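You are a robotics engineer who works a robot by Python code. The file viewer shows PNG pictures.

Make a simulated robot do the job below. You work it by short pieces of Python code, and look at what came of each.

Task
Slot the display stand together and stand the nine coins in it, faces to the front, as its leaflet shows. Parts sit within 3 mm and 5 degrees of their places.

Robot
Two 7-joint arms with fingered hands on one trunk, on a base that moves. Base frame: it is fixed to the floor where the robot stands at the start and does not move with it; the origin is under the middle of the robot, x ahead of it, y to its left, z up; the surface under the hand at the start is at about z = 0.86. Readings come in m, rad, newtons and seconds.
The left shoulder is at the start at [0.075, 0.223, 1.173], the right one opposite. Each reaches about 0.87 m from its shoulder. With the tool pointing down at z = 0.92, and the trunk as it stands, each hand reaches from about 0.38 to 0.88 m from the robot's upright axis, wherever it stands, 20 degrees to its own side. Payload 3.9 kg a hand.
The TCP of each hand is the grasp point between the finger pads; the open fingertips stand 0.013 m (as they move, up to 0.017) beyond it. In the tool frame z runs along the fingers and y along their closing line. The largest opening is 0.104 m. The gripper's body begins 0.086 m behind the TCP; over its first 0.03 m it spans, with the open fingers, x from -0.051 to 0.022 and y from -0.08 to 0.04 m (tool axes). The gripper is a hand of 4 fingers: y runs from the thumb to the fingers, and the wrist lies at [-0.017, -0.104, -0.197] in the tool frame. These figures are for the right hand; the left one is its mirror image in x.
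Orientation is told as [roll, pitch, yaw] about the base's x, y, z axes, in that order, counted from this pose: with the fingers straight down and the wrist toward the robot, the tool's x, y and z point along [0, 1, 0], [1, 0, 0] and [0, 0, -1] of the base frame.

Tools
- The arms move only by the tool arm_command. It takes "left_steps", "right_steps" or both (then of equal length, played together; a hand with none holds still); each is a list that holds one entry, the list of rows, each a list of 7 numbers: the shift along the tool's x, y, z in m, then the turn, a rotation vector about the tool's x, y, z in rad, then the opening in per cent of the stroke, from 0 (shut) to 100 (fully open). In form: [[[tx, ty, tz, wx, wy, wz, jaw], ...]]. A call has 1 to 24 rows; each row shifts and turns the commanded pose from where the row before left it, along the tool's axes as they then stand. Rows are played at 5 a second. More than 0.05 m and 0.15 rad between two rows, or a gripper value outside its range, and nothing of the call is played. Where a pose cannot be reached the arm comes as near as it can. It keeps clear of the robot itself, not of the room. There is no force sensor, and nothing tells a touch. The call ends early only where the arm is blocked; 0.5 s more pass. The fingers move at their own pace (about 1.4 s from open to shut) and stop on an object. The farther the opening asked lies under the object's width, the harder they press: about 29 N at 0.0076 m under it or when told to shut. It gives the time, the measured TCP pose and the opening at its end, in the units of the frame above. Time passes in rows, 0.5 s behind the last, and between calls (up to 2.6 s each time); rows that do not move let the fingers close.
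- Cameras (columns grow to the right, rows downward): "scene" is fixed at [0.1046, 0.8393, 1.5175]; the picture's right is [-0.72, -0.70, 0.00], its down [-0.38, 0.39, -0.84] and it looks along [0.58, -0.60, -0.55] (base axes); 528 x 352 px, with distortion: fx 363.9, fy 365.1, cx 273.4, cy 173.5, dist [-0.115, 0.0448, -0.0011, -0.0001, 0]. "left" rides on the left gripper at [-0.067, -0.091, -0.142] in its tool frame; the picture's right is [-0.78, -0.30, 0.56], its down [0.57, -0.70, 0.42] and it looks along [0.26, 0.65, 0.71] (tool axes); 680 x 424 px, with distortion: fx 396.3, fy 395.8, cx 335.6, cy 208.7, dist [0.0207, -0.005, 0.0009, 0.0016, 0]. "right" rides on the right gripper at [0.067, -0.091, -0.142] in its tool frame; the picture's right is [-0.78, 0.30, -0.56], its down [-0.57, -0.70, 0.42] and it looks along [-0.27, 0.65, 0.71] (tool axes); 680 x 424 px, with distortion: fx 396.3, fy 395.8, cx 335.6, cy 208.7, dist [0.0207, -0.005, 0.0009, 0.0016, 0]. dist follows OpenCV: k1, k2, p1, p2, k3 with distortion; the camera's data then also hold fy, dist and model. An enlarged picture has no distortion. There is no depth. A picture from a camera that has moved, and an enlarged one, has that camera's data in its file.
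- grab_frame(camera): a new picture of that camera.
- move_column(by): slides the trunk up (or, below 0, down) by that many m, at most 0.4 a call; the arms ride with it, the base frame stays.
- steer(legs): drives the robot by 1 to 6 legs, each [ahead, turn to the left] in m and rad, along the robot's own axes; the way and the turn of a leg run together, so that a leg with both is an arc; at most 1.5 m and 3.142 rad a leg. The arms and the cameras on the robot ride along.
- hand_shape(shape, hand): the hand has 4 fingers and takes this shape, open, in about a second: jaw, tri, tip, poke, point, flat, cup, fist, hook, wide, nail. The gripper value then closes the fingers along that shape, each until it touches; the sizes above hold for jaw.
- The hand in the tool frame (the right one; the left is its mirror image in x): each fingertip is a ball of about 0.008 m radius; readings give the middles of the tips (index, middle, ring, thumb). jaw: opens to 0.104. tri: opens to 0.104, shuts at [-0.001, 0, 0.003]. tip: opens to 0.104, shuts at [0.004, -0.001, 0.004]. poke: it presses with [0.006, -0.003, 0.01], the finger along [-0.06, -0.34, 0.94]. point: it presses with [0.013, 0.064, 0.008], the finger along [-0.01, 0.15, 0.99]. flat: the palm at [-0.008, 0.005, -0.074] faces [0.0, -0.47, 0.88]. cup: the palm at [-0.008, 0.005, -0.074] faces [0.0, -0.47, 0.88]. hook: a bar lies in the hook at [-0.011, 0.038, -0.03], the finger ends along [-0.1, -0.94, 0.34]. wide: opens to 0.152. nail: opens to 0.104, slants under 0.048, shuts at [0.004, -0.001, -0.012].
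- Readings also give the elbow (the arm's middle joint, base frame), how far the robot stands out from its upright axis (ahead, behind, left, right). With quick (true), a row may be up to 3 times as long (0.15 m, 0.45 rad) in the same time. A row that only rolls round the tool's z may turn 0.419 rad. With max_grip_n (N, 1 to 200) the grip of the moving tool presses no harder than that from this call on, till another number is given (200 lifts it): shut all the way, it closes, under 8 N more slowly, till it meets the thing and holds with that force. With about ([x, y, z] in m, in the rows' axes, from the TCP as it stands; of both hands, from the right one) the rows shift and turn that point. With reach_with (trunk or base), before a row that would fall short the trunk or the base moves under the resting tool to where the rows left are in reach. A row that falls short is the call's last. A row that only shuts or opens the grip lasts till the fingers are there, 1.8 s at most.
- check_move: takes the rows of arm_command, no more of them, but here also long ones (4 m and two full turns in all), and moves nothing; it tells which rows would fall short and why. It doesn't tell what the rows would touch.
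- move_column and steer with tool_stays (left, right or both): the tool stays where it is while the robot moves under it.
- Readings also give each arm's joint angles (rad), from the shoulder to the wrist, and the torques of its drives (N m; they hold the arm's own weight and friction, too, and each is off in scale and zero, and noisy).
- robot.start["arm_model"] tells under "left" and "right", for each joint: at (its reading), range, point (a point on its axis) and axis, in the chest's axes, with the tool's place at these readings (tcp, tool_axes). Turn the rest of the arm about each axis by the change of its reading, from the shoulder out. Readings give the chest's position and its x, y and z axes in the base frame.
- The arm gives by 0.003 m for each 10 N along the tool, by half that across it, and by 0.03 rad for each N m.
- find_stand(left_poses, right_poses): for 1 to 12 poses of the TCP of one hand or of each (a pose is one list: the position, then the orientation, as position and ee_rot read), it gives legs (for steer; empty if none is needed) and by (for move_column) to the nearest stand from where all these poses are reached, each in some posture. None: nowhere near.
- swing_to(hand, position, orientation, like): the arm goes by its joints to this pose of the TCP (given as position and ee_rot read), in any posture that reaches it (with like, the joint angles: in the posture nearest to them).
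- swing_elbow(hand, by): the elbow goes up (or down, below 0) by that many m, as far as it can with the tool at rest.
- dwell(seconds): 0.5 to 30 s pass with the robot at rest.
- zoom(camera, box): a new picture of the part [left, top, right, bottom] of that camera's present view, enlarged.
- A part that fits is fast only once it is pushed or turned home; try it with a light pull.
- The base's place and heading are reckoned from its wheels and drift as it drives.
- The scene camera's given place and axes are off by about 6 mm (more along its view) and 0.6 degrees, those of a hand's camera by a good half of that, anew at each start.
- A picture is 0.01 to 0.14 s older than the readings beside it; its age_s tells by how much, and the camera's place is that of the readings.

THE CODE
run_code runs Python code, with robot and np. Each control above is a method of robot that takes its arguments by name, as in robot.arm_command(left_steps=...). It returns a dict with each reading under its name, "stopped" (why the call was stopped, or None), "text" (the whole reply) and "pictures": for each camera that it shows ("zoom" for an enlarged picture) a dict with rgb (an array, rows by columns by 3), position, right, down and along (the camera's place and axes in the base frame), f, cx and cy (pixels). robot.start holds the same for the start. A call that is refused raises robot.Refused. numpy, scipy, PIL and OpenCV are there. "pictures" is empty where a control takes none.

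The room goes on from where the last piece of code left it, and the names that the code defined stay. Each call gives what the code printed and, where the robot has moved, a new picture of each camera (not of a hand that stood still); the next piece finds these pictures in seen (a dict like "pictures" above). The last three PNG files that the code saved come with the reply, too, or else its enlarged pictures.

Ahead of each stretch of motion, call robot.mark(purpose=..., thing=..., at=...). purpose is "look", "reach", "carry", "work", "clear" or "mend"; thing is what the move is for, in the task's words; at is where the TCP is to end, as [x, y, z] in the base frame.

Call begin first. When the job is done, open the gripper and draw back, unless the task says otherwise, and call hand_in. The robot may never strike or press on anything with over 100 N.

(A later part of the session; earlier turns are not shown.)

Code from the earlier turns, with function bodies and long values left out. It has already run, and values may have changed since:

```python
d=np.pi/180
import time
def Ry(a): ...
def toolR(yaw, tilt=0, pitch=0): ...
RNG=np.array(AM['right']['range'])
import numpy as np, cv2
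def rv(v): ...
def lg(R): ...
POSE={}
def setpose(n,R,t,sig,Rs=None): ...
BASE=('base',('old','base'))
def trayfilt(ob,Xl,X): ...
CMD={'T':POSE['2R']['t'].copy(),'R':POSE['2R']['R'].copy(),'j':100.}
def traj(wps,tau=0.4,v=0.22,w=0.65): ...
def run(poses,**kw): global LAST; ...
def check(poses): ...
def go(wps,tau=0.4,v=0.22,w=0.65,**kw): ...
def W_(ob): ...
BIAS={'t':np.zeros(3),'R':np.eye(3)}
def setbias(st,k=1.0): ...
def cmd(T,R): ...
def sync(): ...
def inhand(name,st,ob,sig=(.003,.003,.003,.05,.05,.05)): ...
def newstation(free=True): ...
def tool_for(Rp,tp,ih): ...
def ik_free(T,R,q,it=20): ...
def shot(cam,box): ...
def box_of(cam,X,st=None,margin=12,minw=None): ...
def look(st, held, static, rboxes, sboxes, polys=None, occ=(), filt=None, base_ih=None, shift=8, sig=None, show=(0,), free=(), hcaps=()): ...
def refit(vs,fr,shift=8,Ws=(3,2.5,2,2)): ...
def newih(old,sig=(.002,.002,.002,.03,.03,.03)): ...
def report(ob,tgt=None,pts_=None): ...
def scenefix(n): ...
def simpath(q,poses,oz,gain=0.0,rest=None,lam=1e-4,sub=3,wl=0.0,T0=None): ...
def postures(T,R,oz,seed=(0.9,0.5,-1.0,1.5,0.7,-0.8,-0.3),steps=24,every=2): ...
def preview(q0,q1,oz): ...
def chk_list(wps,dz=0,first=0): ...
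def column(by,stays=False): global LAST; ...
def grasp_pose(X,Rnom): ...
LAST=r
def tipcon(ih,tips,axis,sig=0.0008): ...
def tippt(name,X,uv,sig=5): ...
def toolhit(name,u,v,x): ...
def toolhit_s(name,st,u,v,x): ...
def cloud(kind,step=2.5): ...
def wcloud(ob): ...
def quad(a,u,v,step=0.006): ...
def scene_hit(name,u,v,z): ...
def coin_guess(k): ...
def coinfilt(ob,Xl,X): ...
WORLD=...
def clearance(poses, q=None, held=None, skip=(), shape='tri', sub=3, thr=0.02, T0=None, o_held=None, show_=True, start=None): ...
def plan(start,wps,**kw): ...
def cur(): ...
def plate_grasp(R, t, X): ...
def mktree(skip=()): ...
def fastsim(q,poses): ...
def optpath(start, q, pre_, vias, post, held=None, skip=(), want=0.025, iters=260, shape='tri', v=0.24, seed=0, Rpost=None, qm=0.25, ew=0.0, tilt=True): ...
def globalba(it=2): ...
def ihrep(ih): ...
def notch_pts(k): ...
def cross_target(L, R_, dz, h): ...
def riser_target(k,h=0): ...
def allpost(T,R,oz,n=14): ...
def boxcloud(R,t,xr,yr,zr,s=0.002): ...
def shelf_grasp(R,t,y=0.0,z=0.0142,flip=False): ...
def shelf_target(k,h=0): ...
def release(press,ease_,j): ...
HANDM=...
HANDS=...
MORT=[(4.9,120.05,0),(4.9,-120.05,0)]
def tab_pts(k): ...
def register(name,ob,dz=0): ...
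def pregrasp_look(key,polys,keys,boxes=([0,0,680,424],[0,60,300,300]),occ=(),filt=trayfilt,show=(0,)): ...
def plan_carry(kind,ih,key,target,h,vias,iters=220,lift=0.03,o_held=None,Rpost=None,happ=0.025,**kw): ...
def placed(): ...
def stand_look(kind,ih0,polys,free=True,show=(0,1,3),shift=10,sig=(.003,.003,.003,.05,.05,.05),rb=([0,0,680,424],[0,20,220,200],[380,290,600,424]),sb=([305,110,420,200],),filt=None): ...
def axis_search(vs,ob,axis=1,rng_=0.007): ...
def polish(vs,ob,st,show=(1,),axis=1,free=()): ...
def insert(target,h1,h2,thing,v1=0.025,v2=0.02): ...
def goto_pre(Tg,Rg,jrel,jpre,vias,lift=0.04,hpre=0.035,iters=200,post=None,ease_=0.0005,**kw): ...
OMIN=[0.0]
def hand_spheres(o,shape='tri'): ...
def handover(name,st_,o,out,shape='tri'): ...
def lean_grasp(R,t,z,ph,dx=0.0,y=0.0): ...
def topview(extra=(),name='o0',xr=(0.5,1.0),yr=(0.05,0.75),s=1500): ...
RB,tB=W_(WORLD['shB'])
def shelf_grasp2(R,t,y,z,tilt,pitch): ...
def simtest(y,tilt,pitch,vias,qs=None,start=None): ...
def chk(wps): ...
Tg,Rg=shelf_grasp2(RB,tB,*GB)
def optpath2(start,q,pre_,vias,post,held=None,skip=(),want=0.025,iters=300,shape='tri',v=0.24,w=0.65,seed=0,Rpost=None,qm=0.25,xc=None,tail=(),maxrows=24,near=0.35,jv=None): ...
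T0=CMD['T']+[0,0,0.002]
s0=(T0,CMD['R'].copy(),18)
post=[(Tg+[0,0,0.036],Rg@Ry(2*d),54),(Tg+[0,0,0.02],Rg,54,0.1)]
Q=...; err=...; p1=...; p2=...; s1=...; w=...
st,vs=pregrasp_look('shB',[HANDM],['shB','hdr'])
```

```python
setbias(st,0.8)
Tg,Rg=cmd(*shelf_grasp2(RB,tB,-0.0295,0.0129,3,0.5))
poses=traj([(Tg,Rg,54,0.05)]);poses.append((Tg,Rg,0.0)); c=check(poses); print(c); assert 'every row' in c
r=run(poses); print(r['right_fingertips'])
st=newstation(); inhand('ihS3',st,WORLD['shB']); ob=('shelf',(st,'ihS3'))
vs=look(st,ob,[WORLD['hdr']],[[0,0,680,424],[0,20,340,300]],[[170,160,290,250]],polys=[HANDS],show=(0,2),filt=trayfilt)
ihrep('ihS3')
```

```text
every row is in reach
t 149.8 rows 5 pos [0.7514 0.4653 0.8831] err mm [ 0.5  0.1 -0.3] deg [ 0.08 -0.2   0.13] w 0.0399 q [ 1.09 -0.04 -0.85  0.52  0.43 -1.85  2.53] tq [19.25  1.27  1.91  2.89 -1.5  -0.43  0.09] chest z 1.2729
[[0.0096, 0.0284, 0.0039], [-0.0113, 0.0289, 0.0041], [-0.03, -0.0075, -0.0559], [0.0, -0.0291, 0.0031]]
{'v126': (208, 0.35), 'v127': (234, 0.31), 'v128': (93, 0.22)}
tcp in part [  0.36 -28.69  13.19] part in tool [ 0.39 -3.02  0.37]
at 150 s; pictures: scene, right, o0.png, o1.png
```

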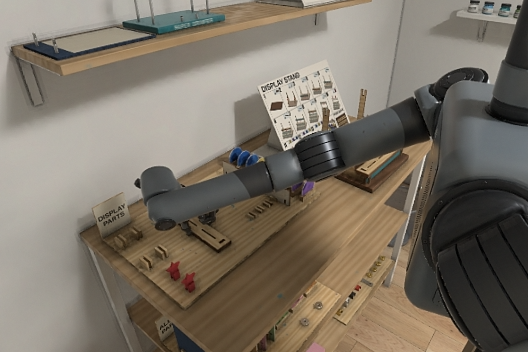

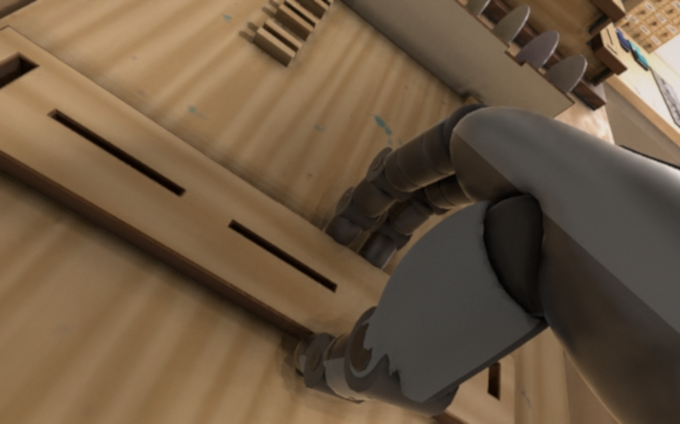

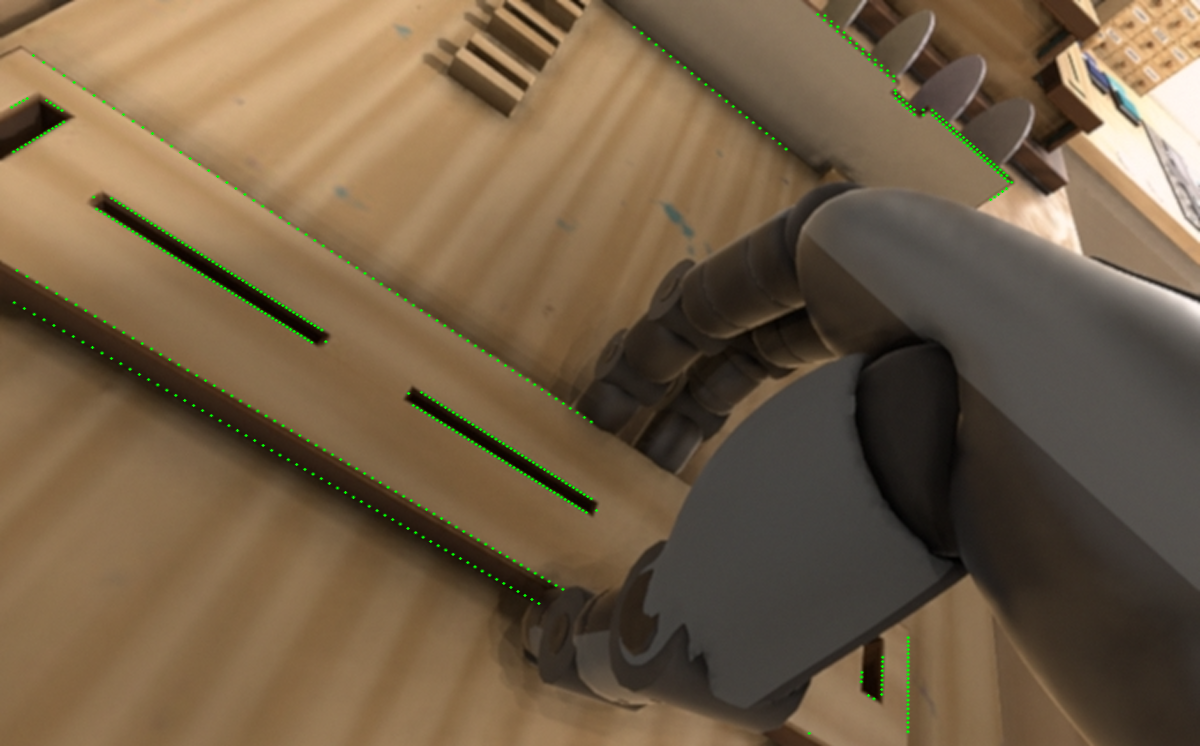

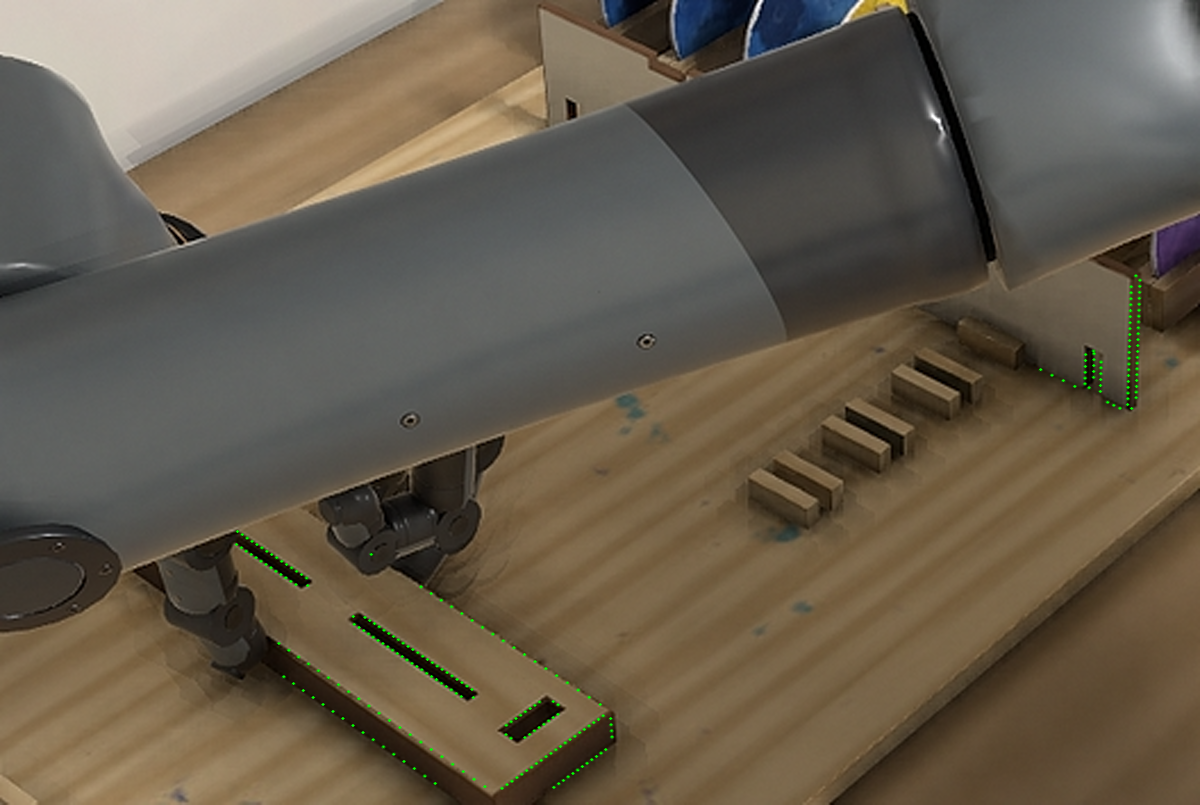

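```python
BIAS['t']*=0;BIAS['R']=np.eye(3); OMIN[0]=0.044
Rb_,tb_=W_(BASE)
H=('shelf',POSE['ihS3']['R'],POSE['ihS3']['t'])
Th,Rh=tool_for(*shelf_target(2,0.024),'ihS3'); Th=Th+[0,0,0.0015]+Rb_@[-0.006,0,0]
T0,R0c,_=cur()
pre=[(T0+[0.003,0,0.02],R0c@Ry(2*d),0,0.07)]
post=[(Th+Rb_@[-0.025,0.0,0.02],Rh,0),(Th,Rh,0,0.1)]
w=optpath2(cur(),LAST['right_joint angles'],pre,[[0.77,0.43,0.96,-68,10,3],[0.72,0.28,1.03,-25,10,8],[0.62,0.0,1.07,0,10,0]],post,held=H,skip=('shB',),want=0.03,qm=0.15,iters=500,maxrows=28,v=0.22,w=0.55)
p3=traj(w,v=0.22,w=0.55); clearance(p3,held=H,skip=('shB',),thr=0.028); print(check(p3),Th)
Q,E,err=fastsim(LAST['right_joint angles'],p3); print(np.round(Q[::2],2),err); print(np.round([p[0] for p in p3[::2]],3))
```

```text
cost 6.51 t 78.9 [[0.794, 0.461, 0.895, -80.301, 3.142, 4.841], [0.789, 0.317, 0.98, -50.098, 9.219, 21.455], [0.597, 0.008, 1.039, -14.058, 5.233, 15.023]]
 rows 25 close: {'HELD-tray': (np.float64(1.3), 0), 'middle-tray': (np.float64(2.4), 0), 'index-tray': (np.float64(3.3), 0), 'thumb-tray': (np.float64(4.1), 0), 'HELD-sL': (np.float64(11.7), 24), 'HELD-sR': (np.float64(11.8), 24), 'HELD-table': (np.float64(24.4), 3), 'HELD-hdr': (np.float64(25.5), 9), 'HELD-Pri3': (np.float64(26.2), 24)}
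 margins [0.55 0.38 1.69 0.14 1.69 0.11 0.47] end q [-0.49  0.89  0.81  1.79  1.16 -1.25 -0.11] elbow [ 0.25 -0.1   1.12]
every row is in reach [ 0.6775 -0.1726  1.0168]
[[ 1.08 -0.02 -0.84  0.56  0.42 -1.88  2.53]
 [ 1.08  0.03 -0.83  0.61  0.42 -1.85  2.47]
 [ 0.92  0.25 -0.76  1.    0.39 -1.85  2.29]
 [ 0.75  0.46 -0.65  1.4   0.42 -1.86  2.09]
 [ 0.61  0.63 -0.51  1.64  0.53 -1.8   1.88]
 [ 0.41  0.8  -0.36  1.89  0.62 -1.78  1.7 ]
 [ 0.13  0.95 -0.14  2.13  0.71 -1.74  1.51]
 [-0.2   1.    0.18  2.29  0.8  -1.68  1.26]
 [-0.48  0.92  0.51  2.38  0.9  -1.63  0.93]
 [-0.6   0.83  0.73  2.3   0.99 -1.53  0.55]
 [-0.59  0.82  0.84  2.07  1.09 -1.38  0.17]
 [-0.53  0.87  0.86  1.84  1.18 -1.28 -0.1 ]
 [-0.49  0.89  0.81  1.79  1.16 -1.25 -0.11]] 0.0006671254094585392
[[ 0.751  0.465  0.887]
 [ 0.772  0.463  0.899]
 [ 0.793  0.43   0.913]
 [ 0.791  0.38   0.942]
 [ 0.789  0.33   0.971]
 [ 0.757  0.265  0.99 ]
 [ 0.711  0.191  1.004]
 [ 0.666  0.118  1.018]
 [ 0.62   0.045  1.031]
 [ 0.61  -0.033  1.038]
 [ 0.635 -0.117  1.037]
 [ 0.662 -0.172  1.029]
 [ 0.677 -0.173  1.017]]
at 150 s; pictures: scene
```

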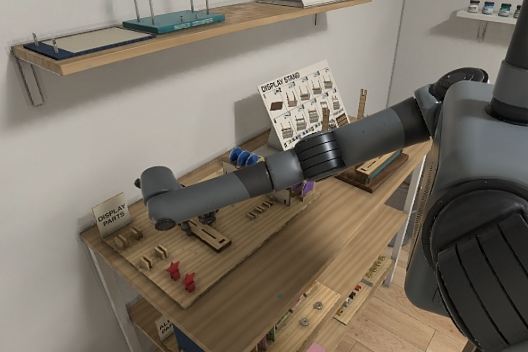

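```python
for V in ([[0.782,0.455,0.922,-78,8,4],[0.785,0.317,0.995,-48,9,17],[0.60,0.008,1.05,-12,5,12]],[[0.785,0.45,0.928,-76,9,5],[0.785,0.317,1.0,-45,9,16],[0.60,0.008,1.055,-10,5,10]]):
    w=pre+[(np.array(x[:3]),toolR(*x[3:]),0) for x in V]+post
    p3=traj(w,v=0.22,w=0.55); clearance(p3,held=H,skip=('shB',),thr=0.035); print(check(p3))
```

```text
rows 25 close: {'HELD-tray': (np.float64(1.3), 0), 'middle-tray': (np.float64(2.4), 0), 'index-tray': (np.float64(3.3), 0), 'thumb-tray': (np.float64(4.0), 0), 'HELD-sL': (np.float64(11.7), 24), 'HELD-sR': (np.float64(11.8), 24), 'HELD-Pri3': (np.float64(26.2), 24), 'index-sL': (np.float64(30.4), 18), 'middle-sL': (np.float64(30.5), 17), 'thumb-Pri3': (np.float64(32.8), 24)}
 margins [0.54 0.38 1.69 0.11 1.68 0.08 0.46] end q [-0.49  0.89  0.81  1.79  1.17 -1.25 -0.11] elbow [ 0.25 -0.1   1.13]
every row is in reach
 rows 26 close: {'HELD-tray': (np.float64(1.3), 0), 'middle-tray': (np.float64(2.4), 0), 'index-tray': (np.float64(3.2), 0), 'thumb-tray': (np.float64(4.0), 0), 'HELD-sL': (np.float64(11.7), 25), 'HELD-sR': (np.float64(11.8), 25), 'HELD-Pri3': (np.float64(26.2), 25), 'middle-sL': (np.float64(30.6), 18), 'index-sL': (np.float64(30.6), 19), 'thumb-Pri3': (np.float64(32.8), 25)}
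 margins [0.53 0.38 1.69 0.08 1.68 0.07 0.46] end q [-0.5   0.9   0.8   1.79  1.17 -1.24 -0.11] elbow [ 0.25 -0.1   1.13]
every row is in reach
at 150 s; pictures: scene
```

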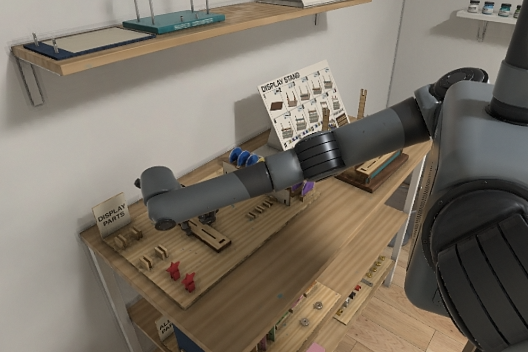

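```python
robot.mark(purpose='carry',thing='third shelf',at=list(map(float,Th)))
del WORLD['shB']
r=go([(T0+[0.008,-0.002,0.022],R0c@Ry(2*d),0,0.06)],tau=0.3); print(r['right_fingertips'])
st=newstation(); ih=newih('ihS3',(.002,.002,.002,.04,.06,.04)); ob=('shelf',(st,ih))
vs=look(st,ob,[WORLD['hdr']],[[0,0,680,424],[0,20,340,300]],[[170,160,290,250]],polys=[HANDS],show=(0,),filt=trayfilt,shift=10)
ihrep(ih)
```

```text
t 150.9 rows 4 pos [0.7584 0.4649 0.906 ] err mm [-0.5  1.7  0.6] deg [-0.05  0.01 -0.21] w 0.0355 q [ 1.08  0.01 -0.82  0.63  0.39 -1.92  2.54] tq [19.37  1.26  2.91  3.37 -1.52 -0.38  0.09] chest z 1.273
[[0.0096, 0.0284, 0.0039], [-0.0113, 0.0289, 0.0041], [-0.0306, -0.0053, -0.0643], [-0.0009, -0.0282, 0.0036]]
{'v130': (207, 0.43), 'v131': (234, 0.38), 'v132': (113, 0.23)}
tcp in part [  0.15 -27.94  12.92] part in tool [ 1.39 -3.92 -0.45]
at 151 s; pictures: scene, right, o0.png
```

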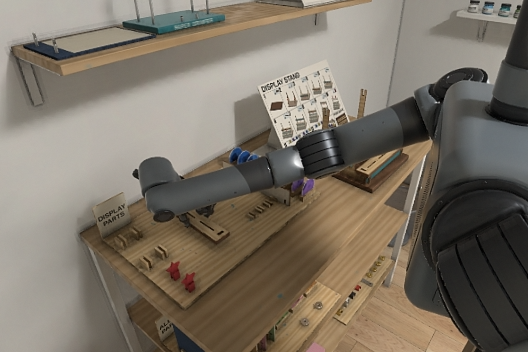

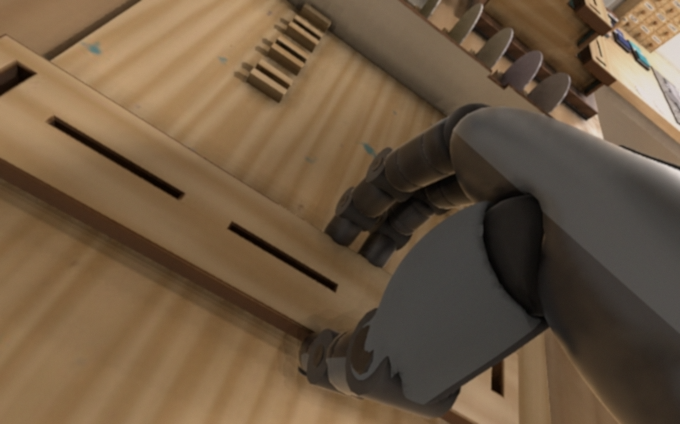

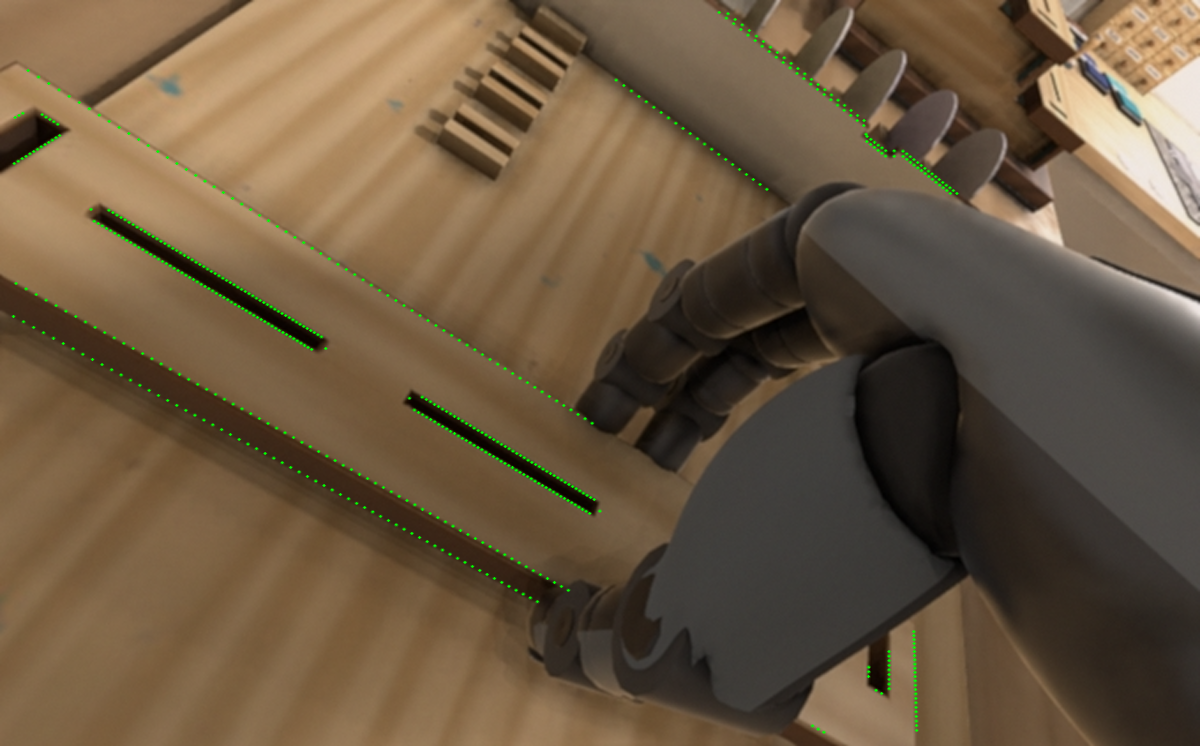

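```python
H=('shelf',POSE[ih]['R'],POSE[ih]['t']); ih0=ih
Th,Rh=tool_for(*shelf_target(2,0.024),ih); Th=Th+[0,0,0.0015]+Rb_@[-0.006,0,0]
post=[(Th+Rb_@[-0.025,0.0,0.02],Rh,0),(Th,Rh,0,0.1)]
V=[[0.782,0.455,0.922,-78,8,4],[0.785,0.317,0.995,-48,9,17],[0.60,0.008,1.05,-12,5,12]]
w=[(np.array(x[:3]),toolR(*x[3:]),0) for x in V]+post; w[0]=w[0]+(0.12,)
p3=traj(w,v=0.22,w=0.55); clearance(p3,held=H,skip=('shB',),thr=0.03); c=check(p3); print(c); assert 'every row' in c and len(p3)<=24
r=run(p3); OMIN[0]=0
st,ih,ob,vs=stand_look('shelf',ih0,[HANDS],sb=([305,100,420,190],))
report(ob,pts_=MORT); print(np.array(tab_pts(2)))
```

```text
rows 24 close: {'HELD-sL': (np.float64(11.7), 23), 'HELD-sR': (np.float64(11.8), 23), 'HELD-tray': (np.float64(21.0), 0), 'middle-tray': (np.float64(23.4), 0), 'index-tray': (np.float64(24.9), 0), 'thumb-tray': (np.float64(25.8), 0), 'HELD-Pri3': (np.float64(26.2), 23)}
 margins [0.54 0.44 1.69 0.1  1.69 0.08 0.48] end q [-0.49  0.87  0.82  1.79  1.16 -1.24 -0.1 ] elbow [ 0.25 -0.1   1.12]
every row is in reach
t 156.1 rows 24 pos [ 0.6775 -0.1724  1.0176] err mm [ 0.3 -0.6  1. ] deg [ 0.15 -0.11  0.01] w 0.0349 q [-0.5   0.88  0.81  1.8   1.18 -1.23 -0.09] tq [ 2.64 12.84  7.93  4.03 -0.76  0.95  0.12] chest z 1.2718
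{'v134': (311, 0.32), 'v135': (233, 0.57), 'v136': (55, 0.27), 'v137': (609, 0.37)}
tcp in part [ -0.1  -28.91  13.76] part in tool [ 0.4  -5.06  0.03]
bias [-0.9  0.2  0.8] [ 0.17 -0.11  0.01]
in base [ 49.36   1.01 122.66] [-0.97 -1.09 -0.53]
[[  55.41  120.99  120.72]
 [  53.1  -119.06  124.77]]
[[  60.3842  119.9524   97.4411]
 [  60.2939 -119.8191   97.8773]]
at 156 s; pictures: scene, right, o0.png, o1.png, o2.png
```

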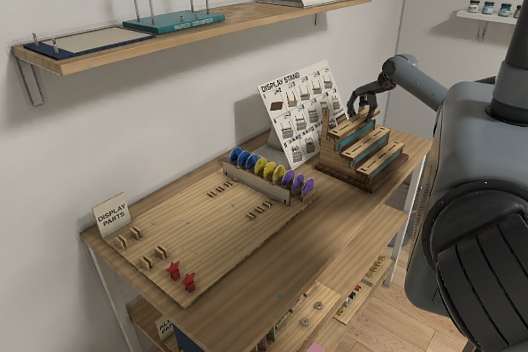

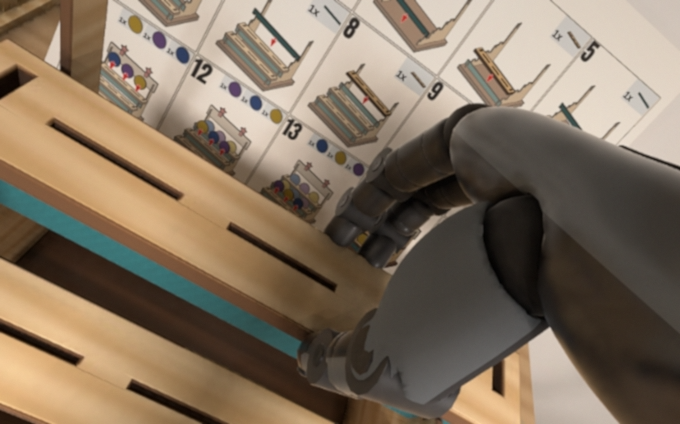

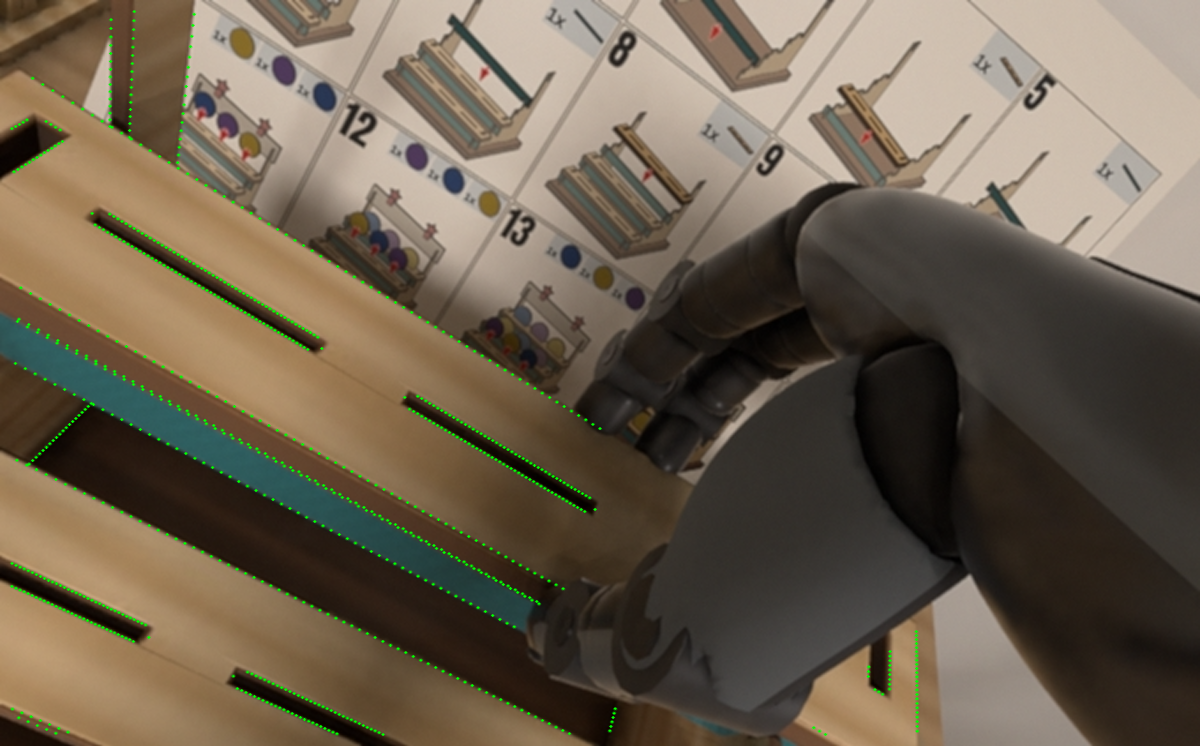

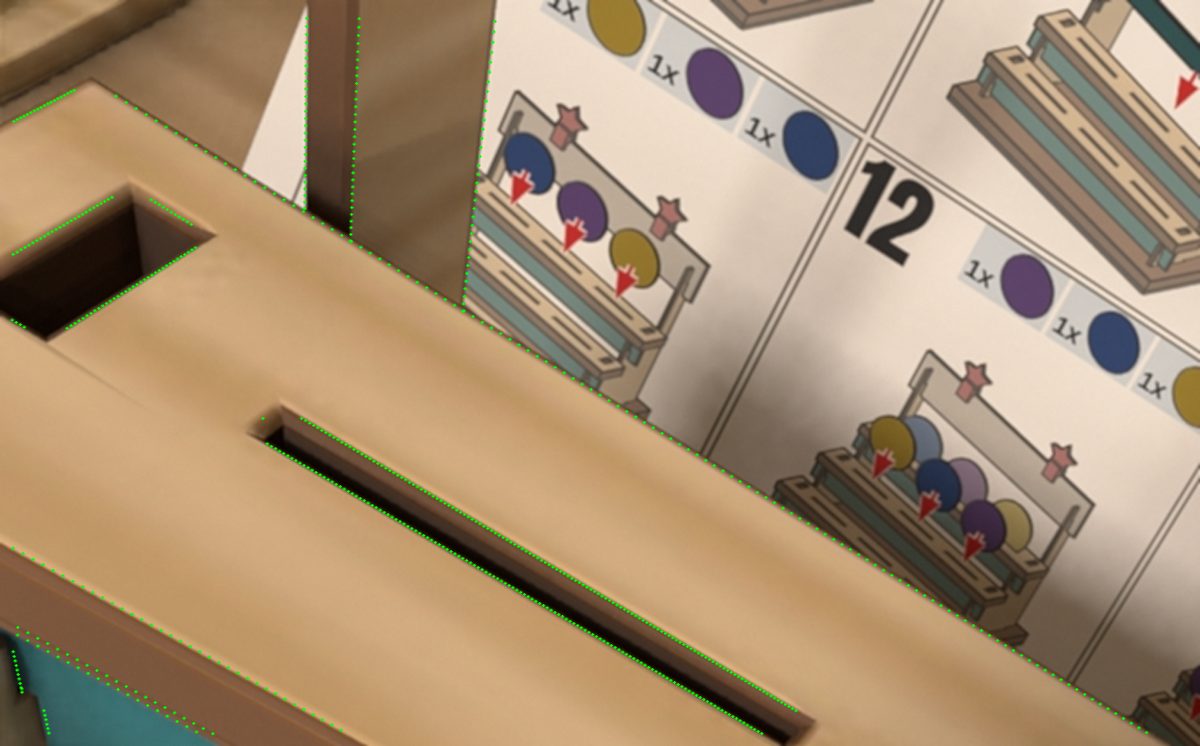

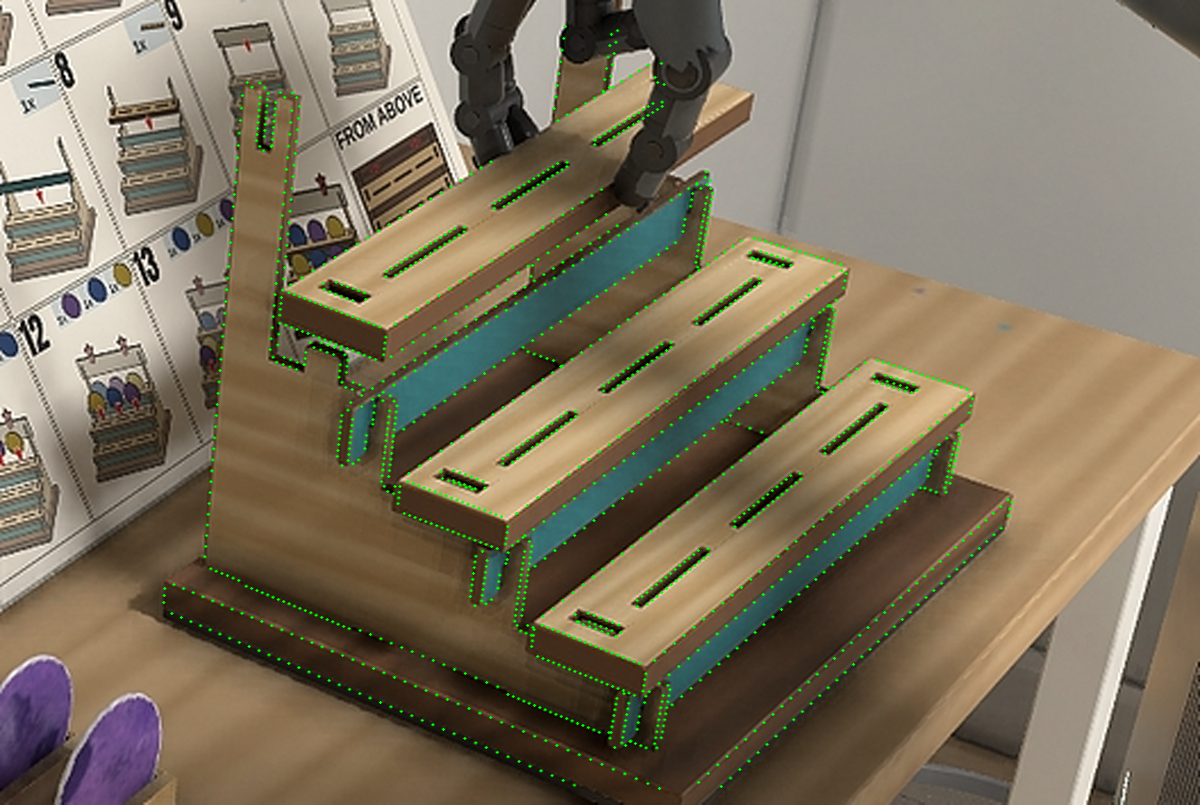

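```python
r=insert(lambda h:shelf_target(2,h),0.0155,-0.0012,'third shelf')
st,ih,ob,vs=stand_look('shelf',ih,[HANDS],free=False,show=(0,3),sb=([305,100,420,190],))
report(ob,pts_=MORT); print(np.array(tab_pts(2)))
```

```text
t 158.0 rows 8 pos [ 0.6827 -0.1721  1.0014] err mm [-1.2  0.5 11.5] deg [-0.43 -1.   -0.16] w 0.0355 q [-0.47  0.89  0.76  1.74  1.18 -1.2  -0.12] tq [-1.81  7.89  1.65  0.37 -0.26 -0.7  -0.09] chest z 1.2724
{'v139': (296, 0.35), 'v140': (219, 0.35), 'v141': (52, 0.35), 'v142': (589, 0.41)}
tcp in part [ -0.02 -28.62  13.16] part in tool [-0.89 -4.39  1.27]
bias [-1.5  0.6 11.6] [-0.37 -0.97 -0.16]
in base [ 56.04   0.27 107.94] [ 0.12 -2.06 -1.48]
[[  64.02  120.15  108.36]
 [  57.84 -119.87  107.87]]
[[  60.3842  119.9524   97.4411]
 [  60.2939 -119.8191   97.8773]]
at 158 s; pictures: scene, right, o0.png, o1.png
```

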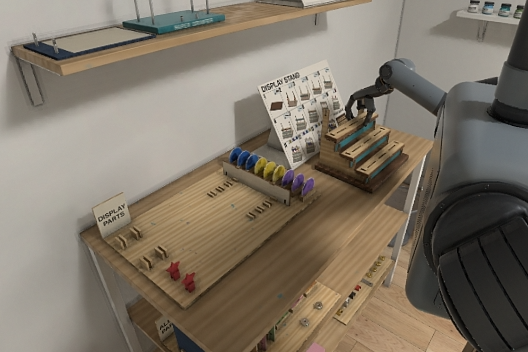

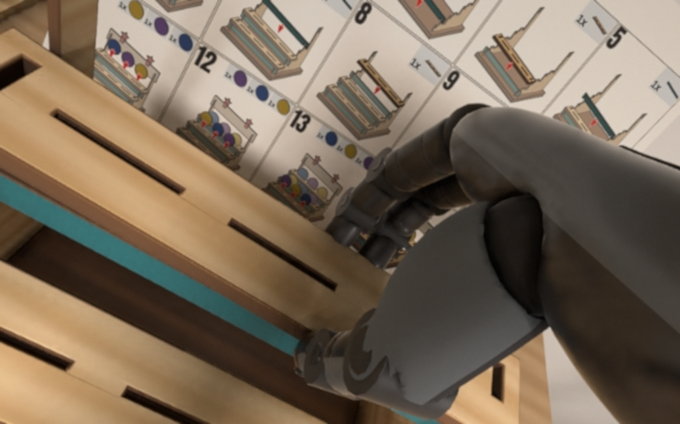

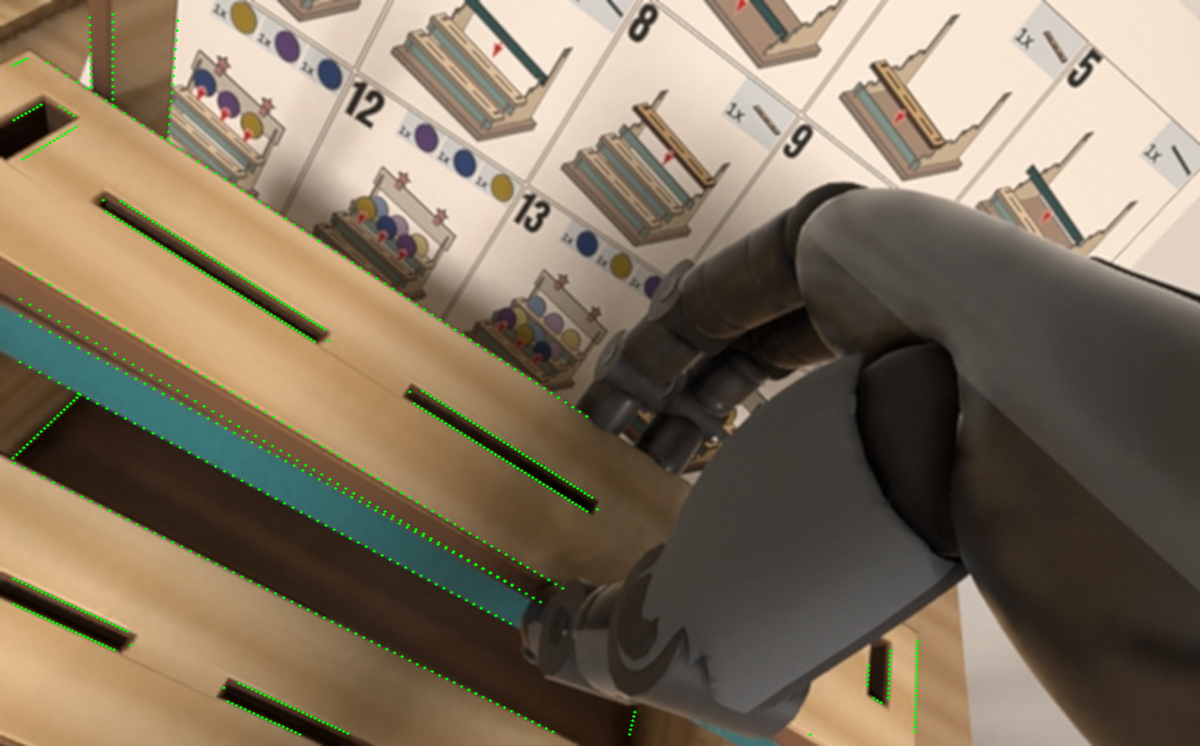

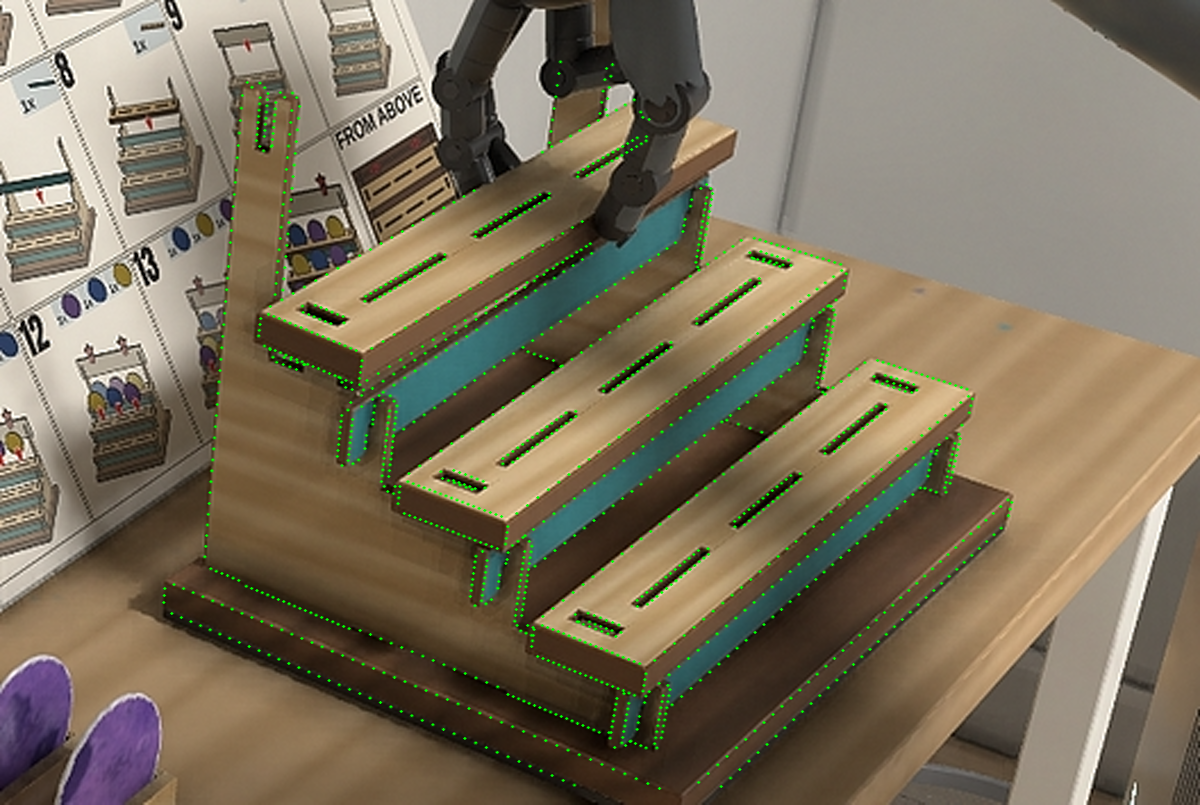

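```python
ihA='ih133' if 'ih133' in POSE else None
print([k for k in POSE if k.startswith('ih')][-5:], ih)
prev=[k for k in POSE if k.startswith('ih')][-2]
ihrep(prev)
Rp,tp=POSE[prev]['R'],POSE[prev]['t']; Rq=rv([0,0,1.24*d])
setpose('ihS3m',Rq@Rp,Rq@tp,[.002]*3+[.03]*3); ihrep('ihS3m')
A=cmd(*tool_for(*shelf_target(2,0.0135),'ihS3m'))
robot.mark(purpose='mend',thing='third shelf',at=list(map(float,A[0])))
r=go([(CMD['T']*[1,1,0]+A[0]*[0,0,1]-[0,0,0.001],CMD['R'],0,0.04),(*A,0,0.02)],tau=0.2,w=0.1)
st,ih,ob,vs=stand_look('shelf','ihS3m',[HANDS],show=(0,3),sb=([305,100,420,190],))
report(ob,pts_=MORT); print(np.array(tab_pts(2)))
```

```text
['ih119', 'ihS3', 'ih129', 'ih133', 'ih138'] ih138
tcp in part [ -0.1  -28.91  13.76] part in tool [ 0.4  -5.06  0.03]
tcp in part [ -0.1  -28.91  13.76] part in tool [ 0.46 -5.06  1.27]
t 159.0 rows 4 pos [ 0.6841 -0.1713  1.0043] err mm [ 0.2  1.3 -0.3] deg [-0.   -0.18 -0.01] w 0.0356 q [-0.47  0.9   0.78  1.74  1.2  -1.23 -0.14] tq [ 2.54 14.56  8.05  3.69 -0.56  0.79  0.03] chest z 1.2712
{'v144': (306, 0.35), 'v145': (234, 0.59), 'v146': (61, 0.34), 'v147': (593, 0.39)}
tcp in part [  0.28 -29.61  13.53] part in tool [ 0.09 -5.35  1.05]
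bias [-1.2  0.4 -0.6] [-0.01 -0.21 -0.  ]
in base [ 54.82   0.85 109.74] [-0.48 -0.46  0.17]
[[  59.37  120.91  108.78]
 [  60.06 -119.18  110.79]]
[[  60.3842  119.9524   97.4411]
 [  60.2939 -119.8191   97.8773]]
at 159 s; pictures: scene, o0.png, o1.png
```

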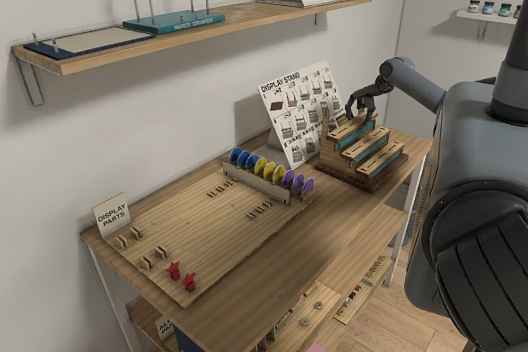

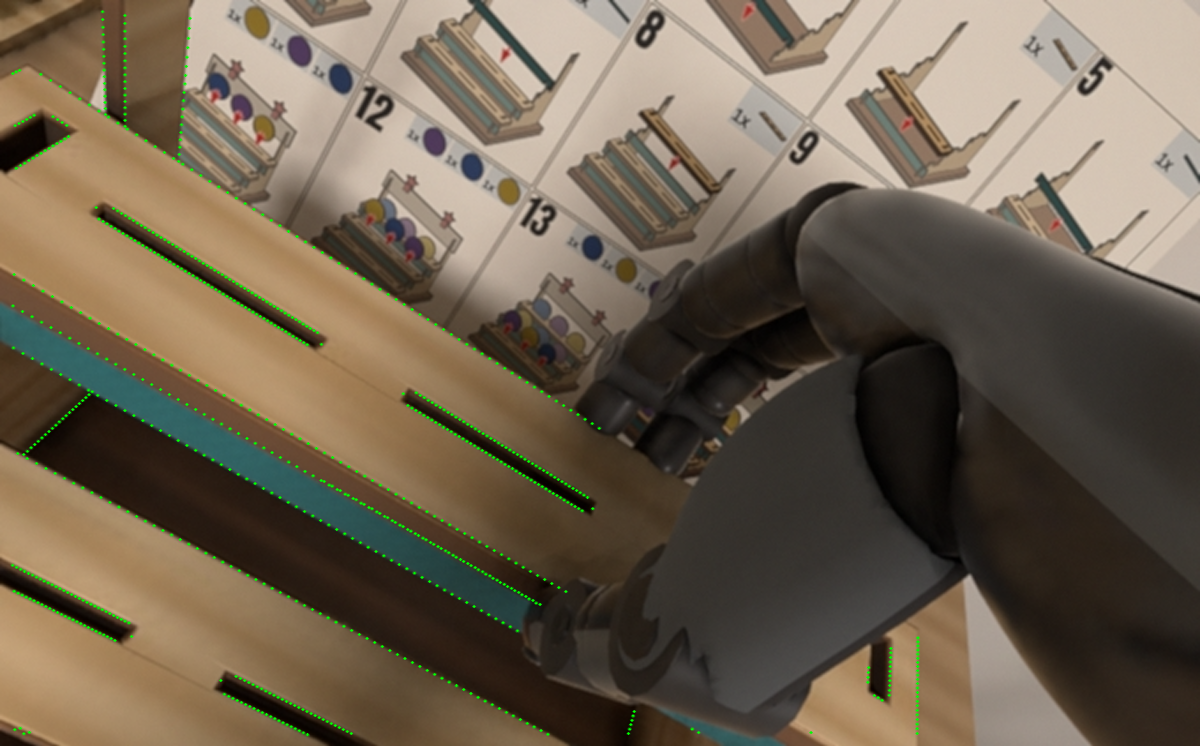

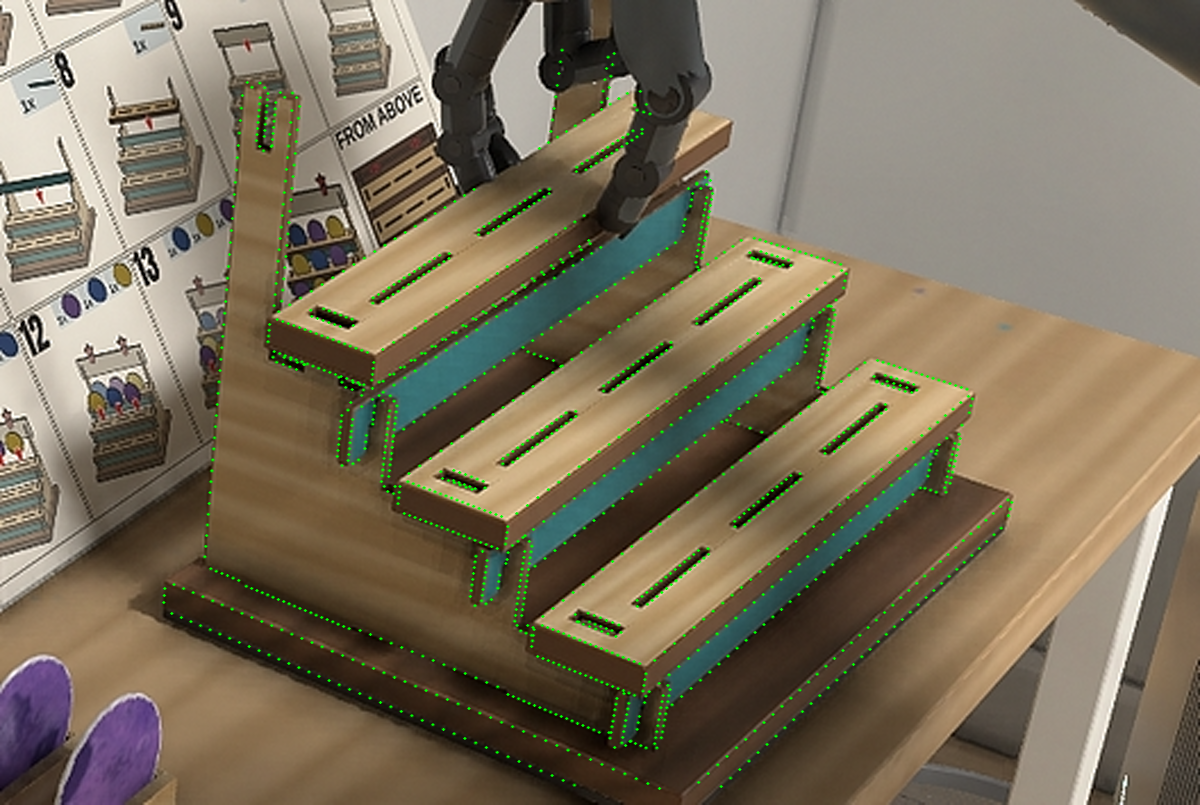

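```python
setbias(st); tg=lambda h:cmd(*tool_for(*shelf_target(2,h),ih))
robot.mark(purpose='work',thing='third shelf',at=list(map(float,tg(-0.0012)[0])))
r=go([(*tg(0.012),0,0.02),(*tg(0.0055),0,0.02)],tau=0.2,w=0.1)
ez=r['right_position'][2]-CMD['T'][2]
if ez<0.003: r=go([(*tg(-0.0012),0,0.02)],tau=0.2)
st,ih,ob,vs=stand_look('shelf',ih,[HANDS],free=False,show=(0,3),sb=([305,100,420,190],))
report(ob,pts_=MORT); print(np.array(tab_pts(2)))
```

```text
t 160.1 rows 4 pos [ 0.6841 -0.1738  0.9978] err mm [-0.5 -0.3  0.1] deg [0.07 0.   0.18] w 0.0354 q [-0.46  0.9   0.76  1.72  1.21 -1.23 -0.14] tq [ 2.7  13.57  7.92  3.65 -0.72  0.87  0.09] chest z 1.2713
t 160.8 rows 3 pos [ 0.6839 -0.1733  0.9929] err mm [-0.7  0.2  1.9] deg [ 0.02 -0.12 -0.05] w 0.0349 q [-0.46  0.9   0.76  1.71  1.2  -1.21 -0.15] tq [ 2.45 12.93  7.33  3.97 -0.59  0.82 -0.02] chest z 1.2713
{'v149': (300, 0.32), 'v150': (260, 0.39), 'v151': (64, 0.3), 'v152': (564, 0.34)}
tcp in part [  0.33 -29.04  13.61] part in tool [ 0.11 -5.45  0.8 ]
bias [-1.3  0.6  0.9] [ 0.08 -0.11 -0.08]
in base [55.17 -0.27 97.83] [0.   0.09 0.14]
[[  59.76  119.8    97.82]
 [  60.37 -120.3    97.82]]
[[  60.3842  119.9524   97.4411]
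 [  60.2939 -119.8191   97.8773]]
at 161 s; pictures: scene, right, o0.png, o1.png
```

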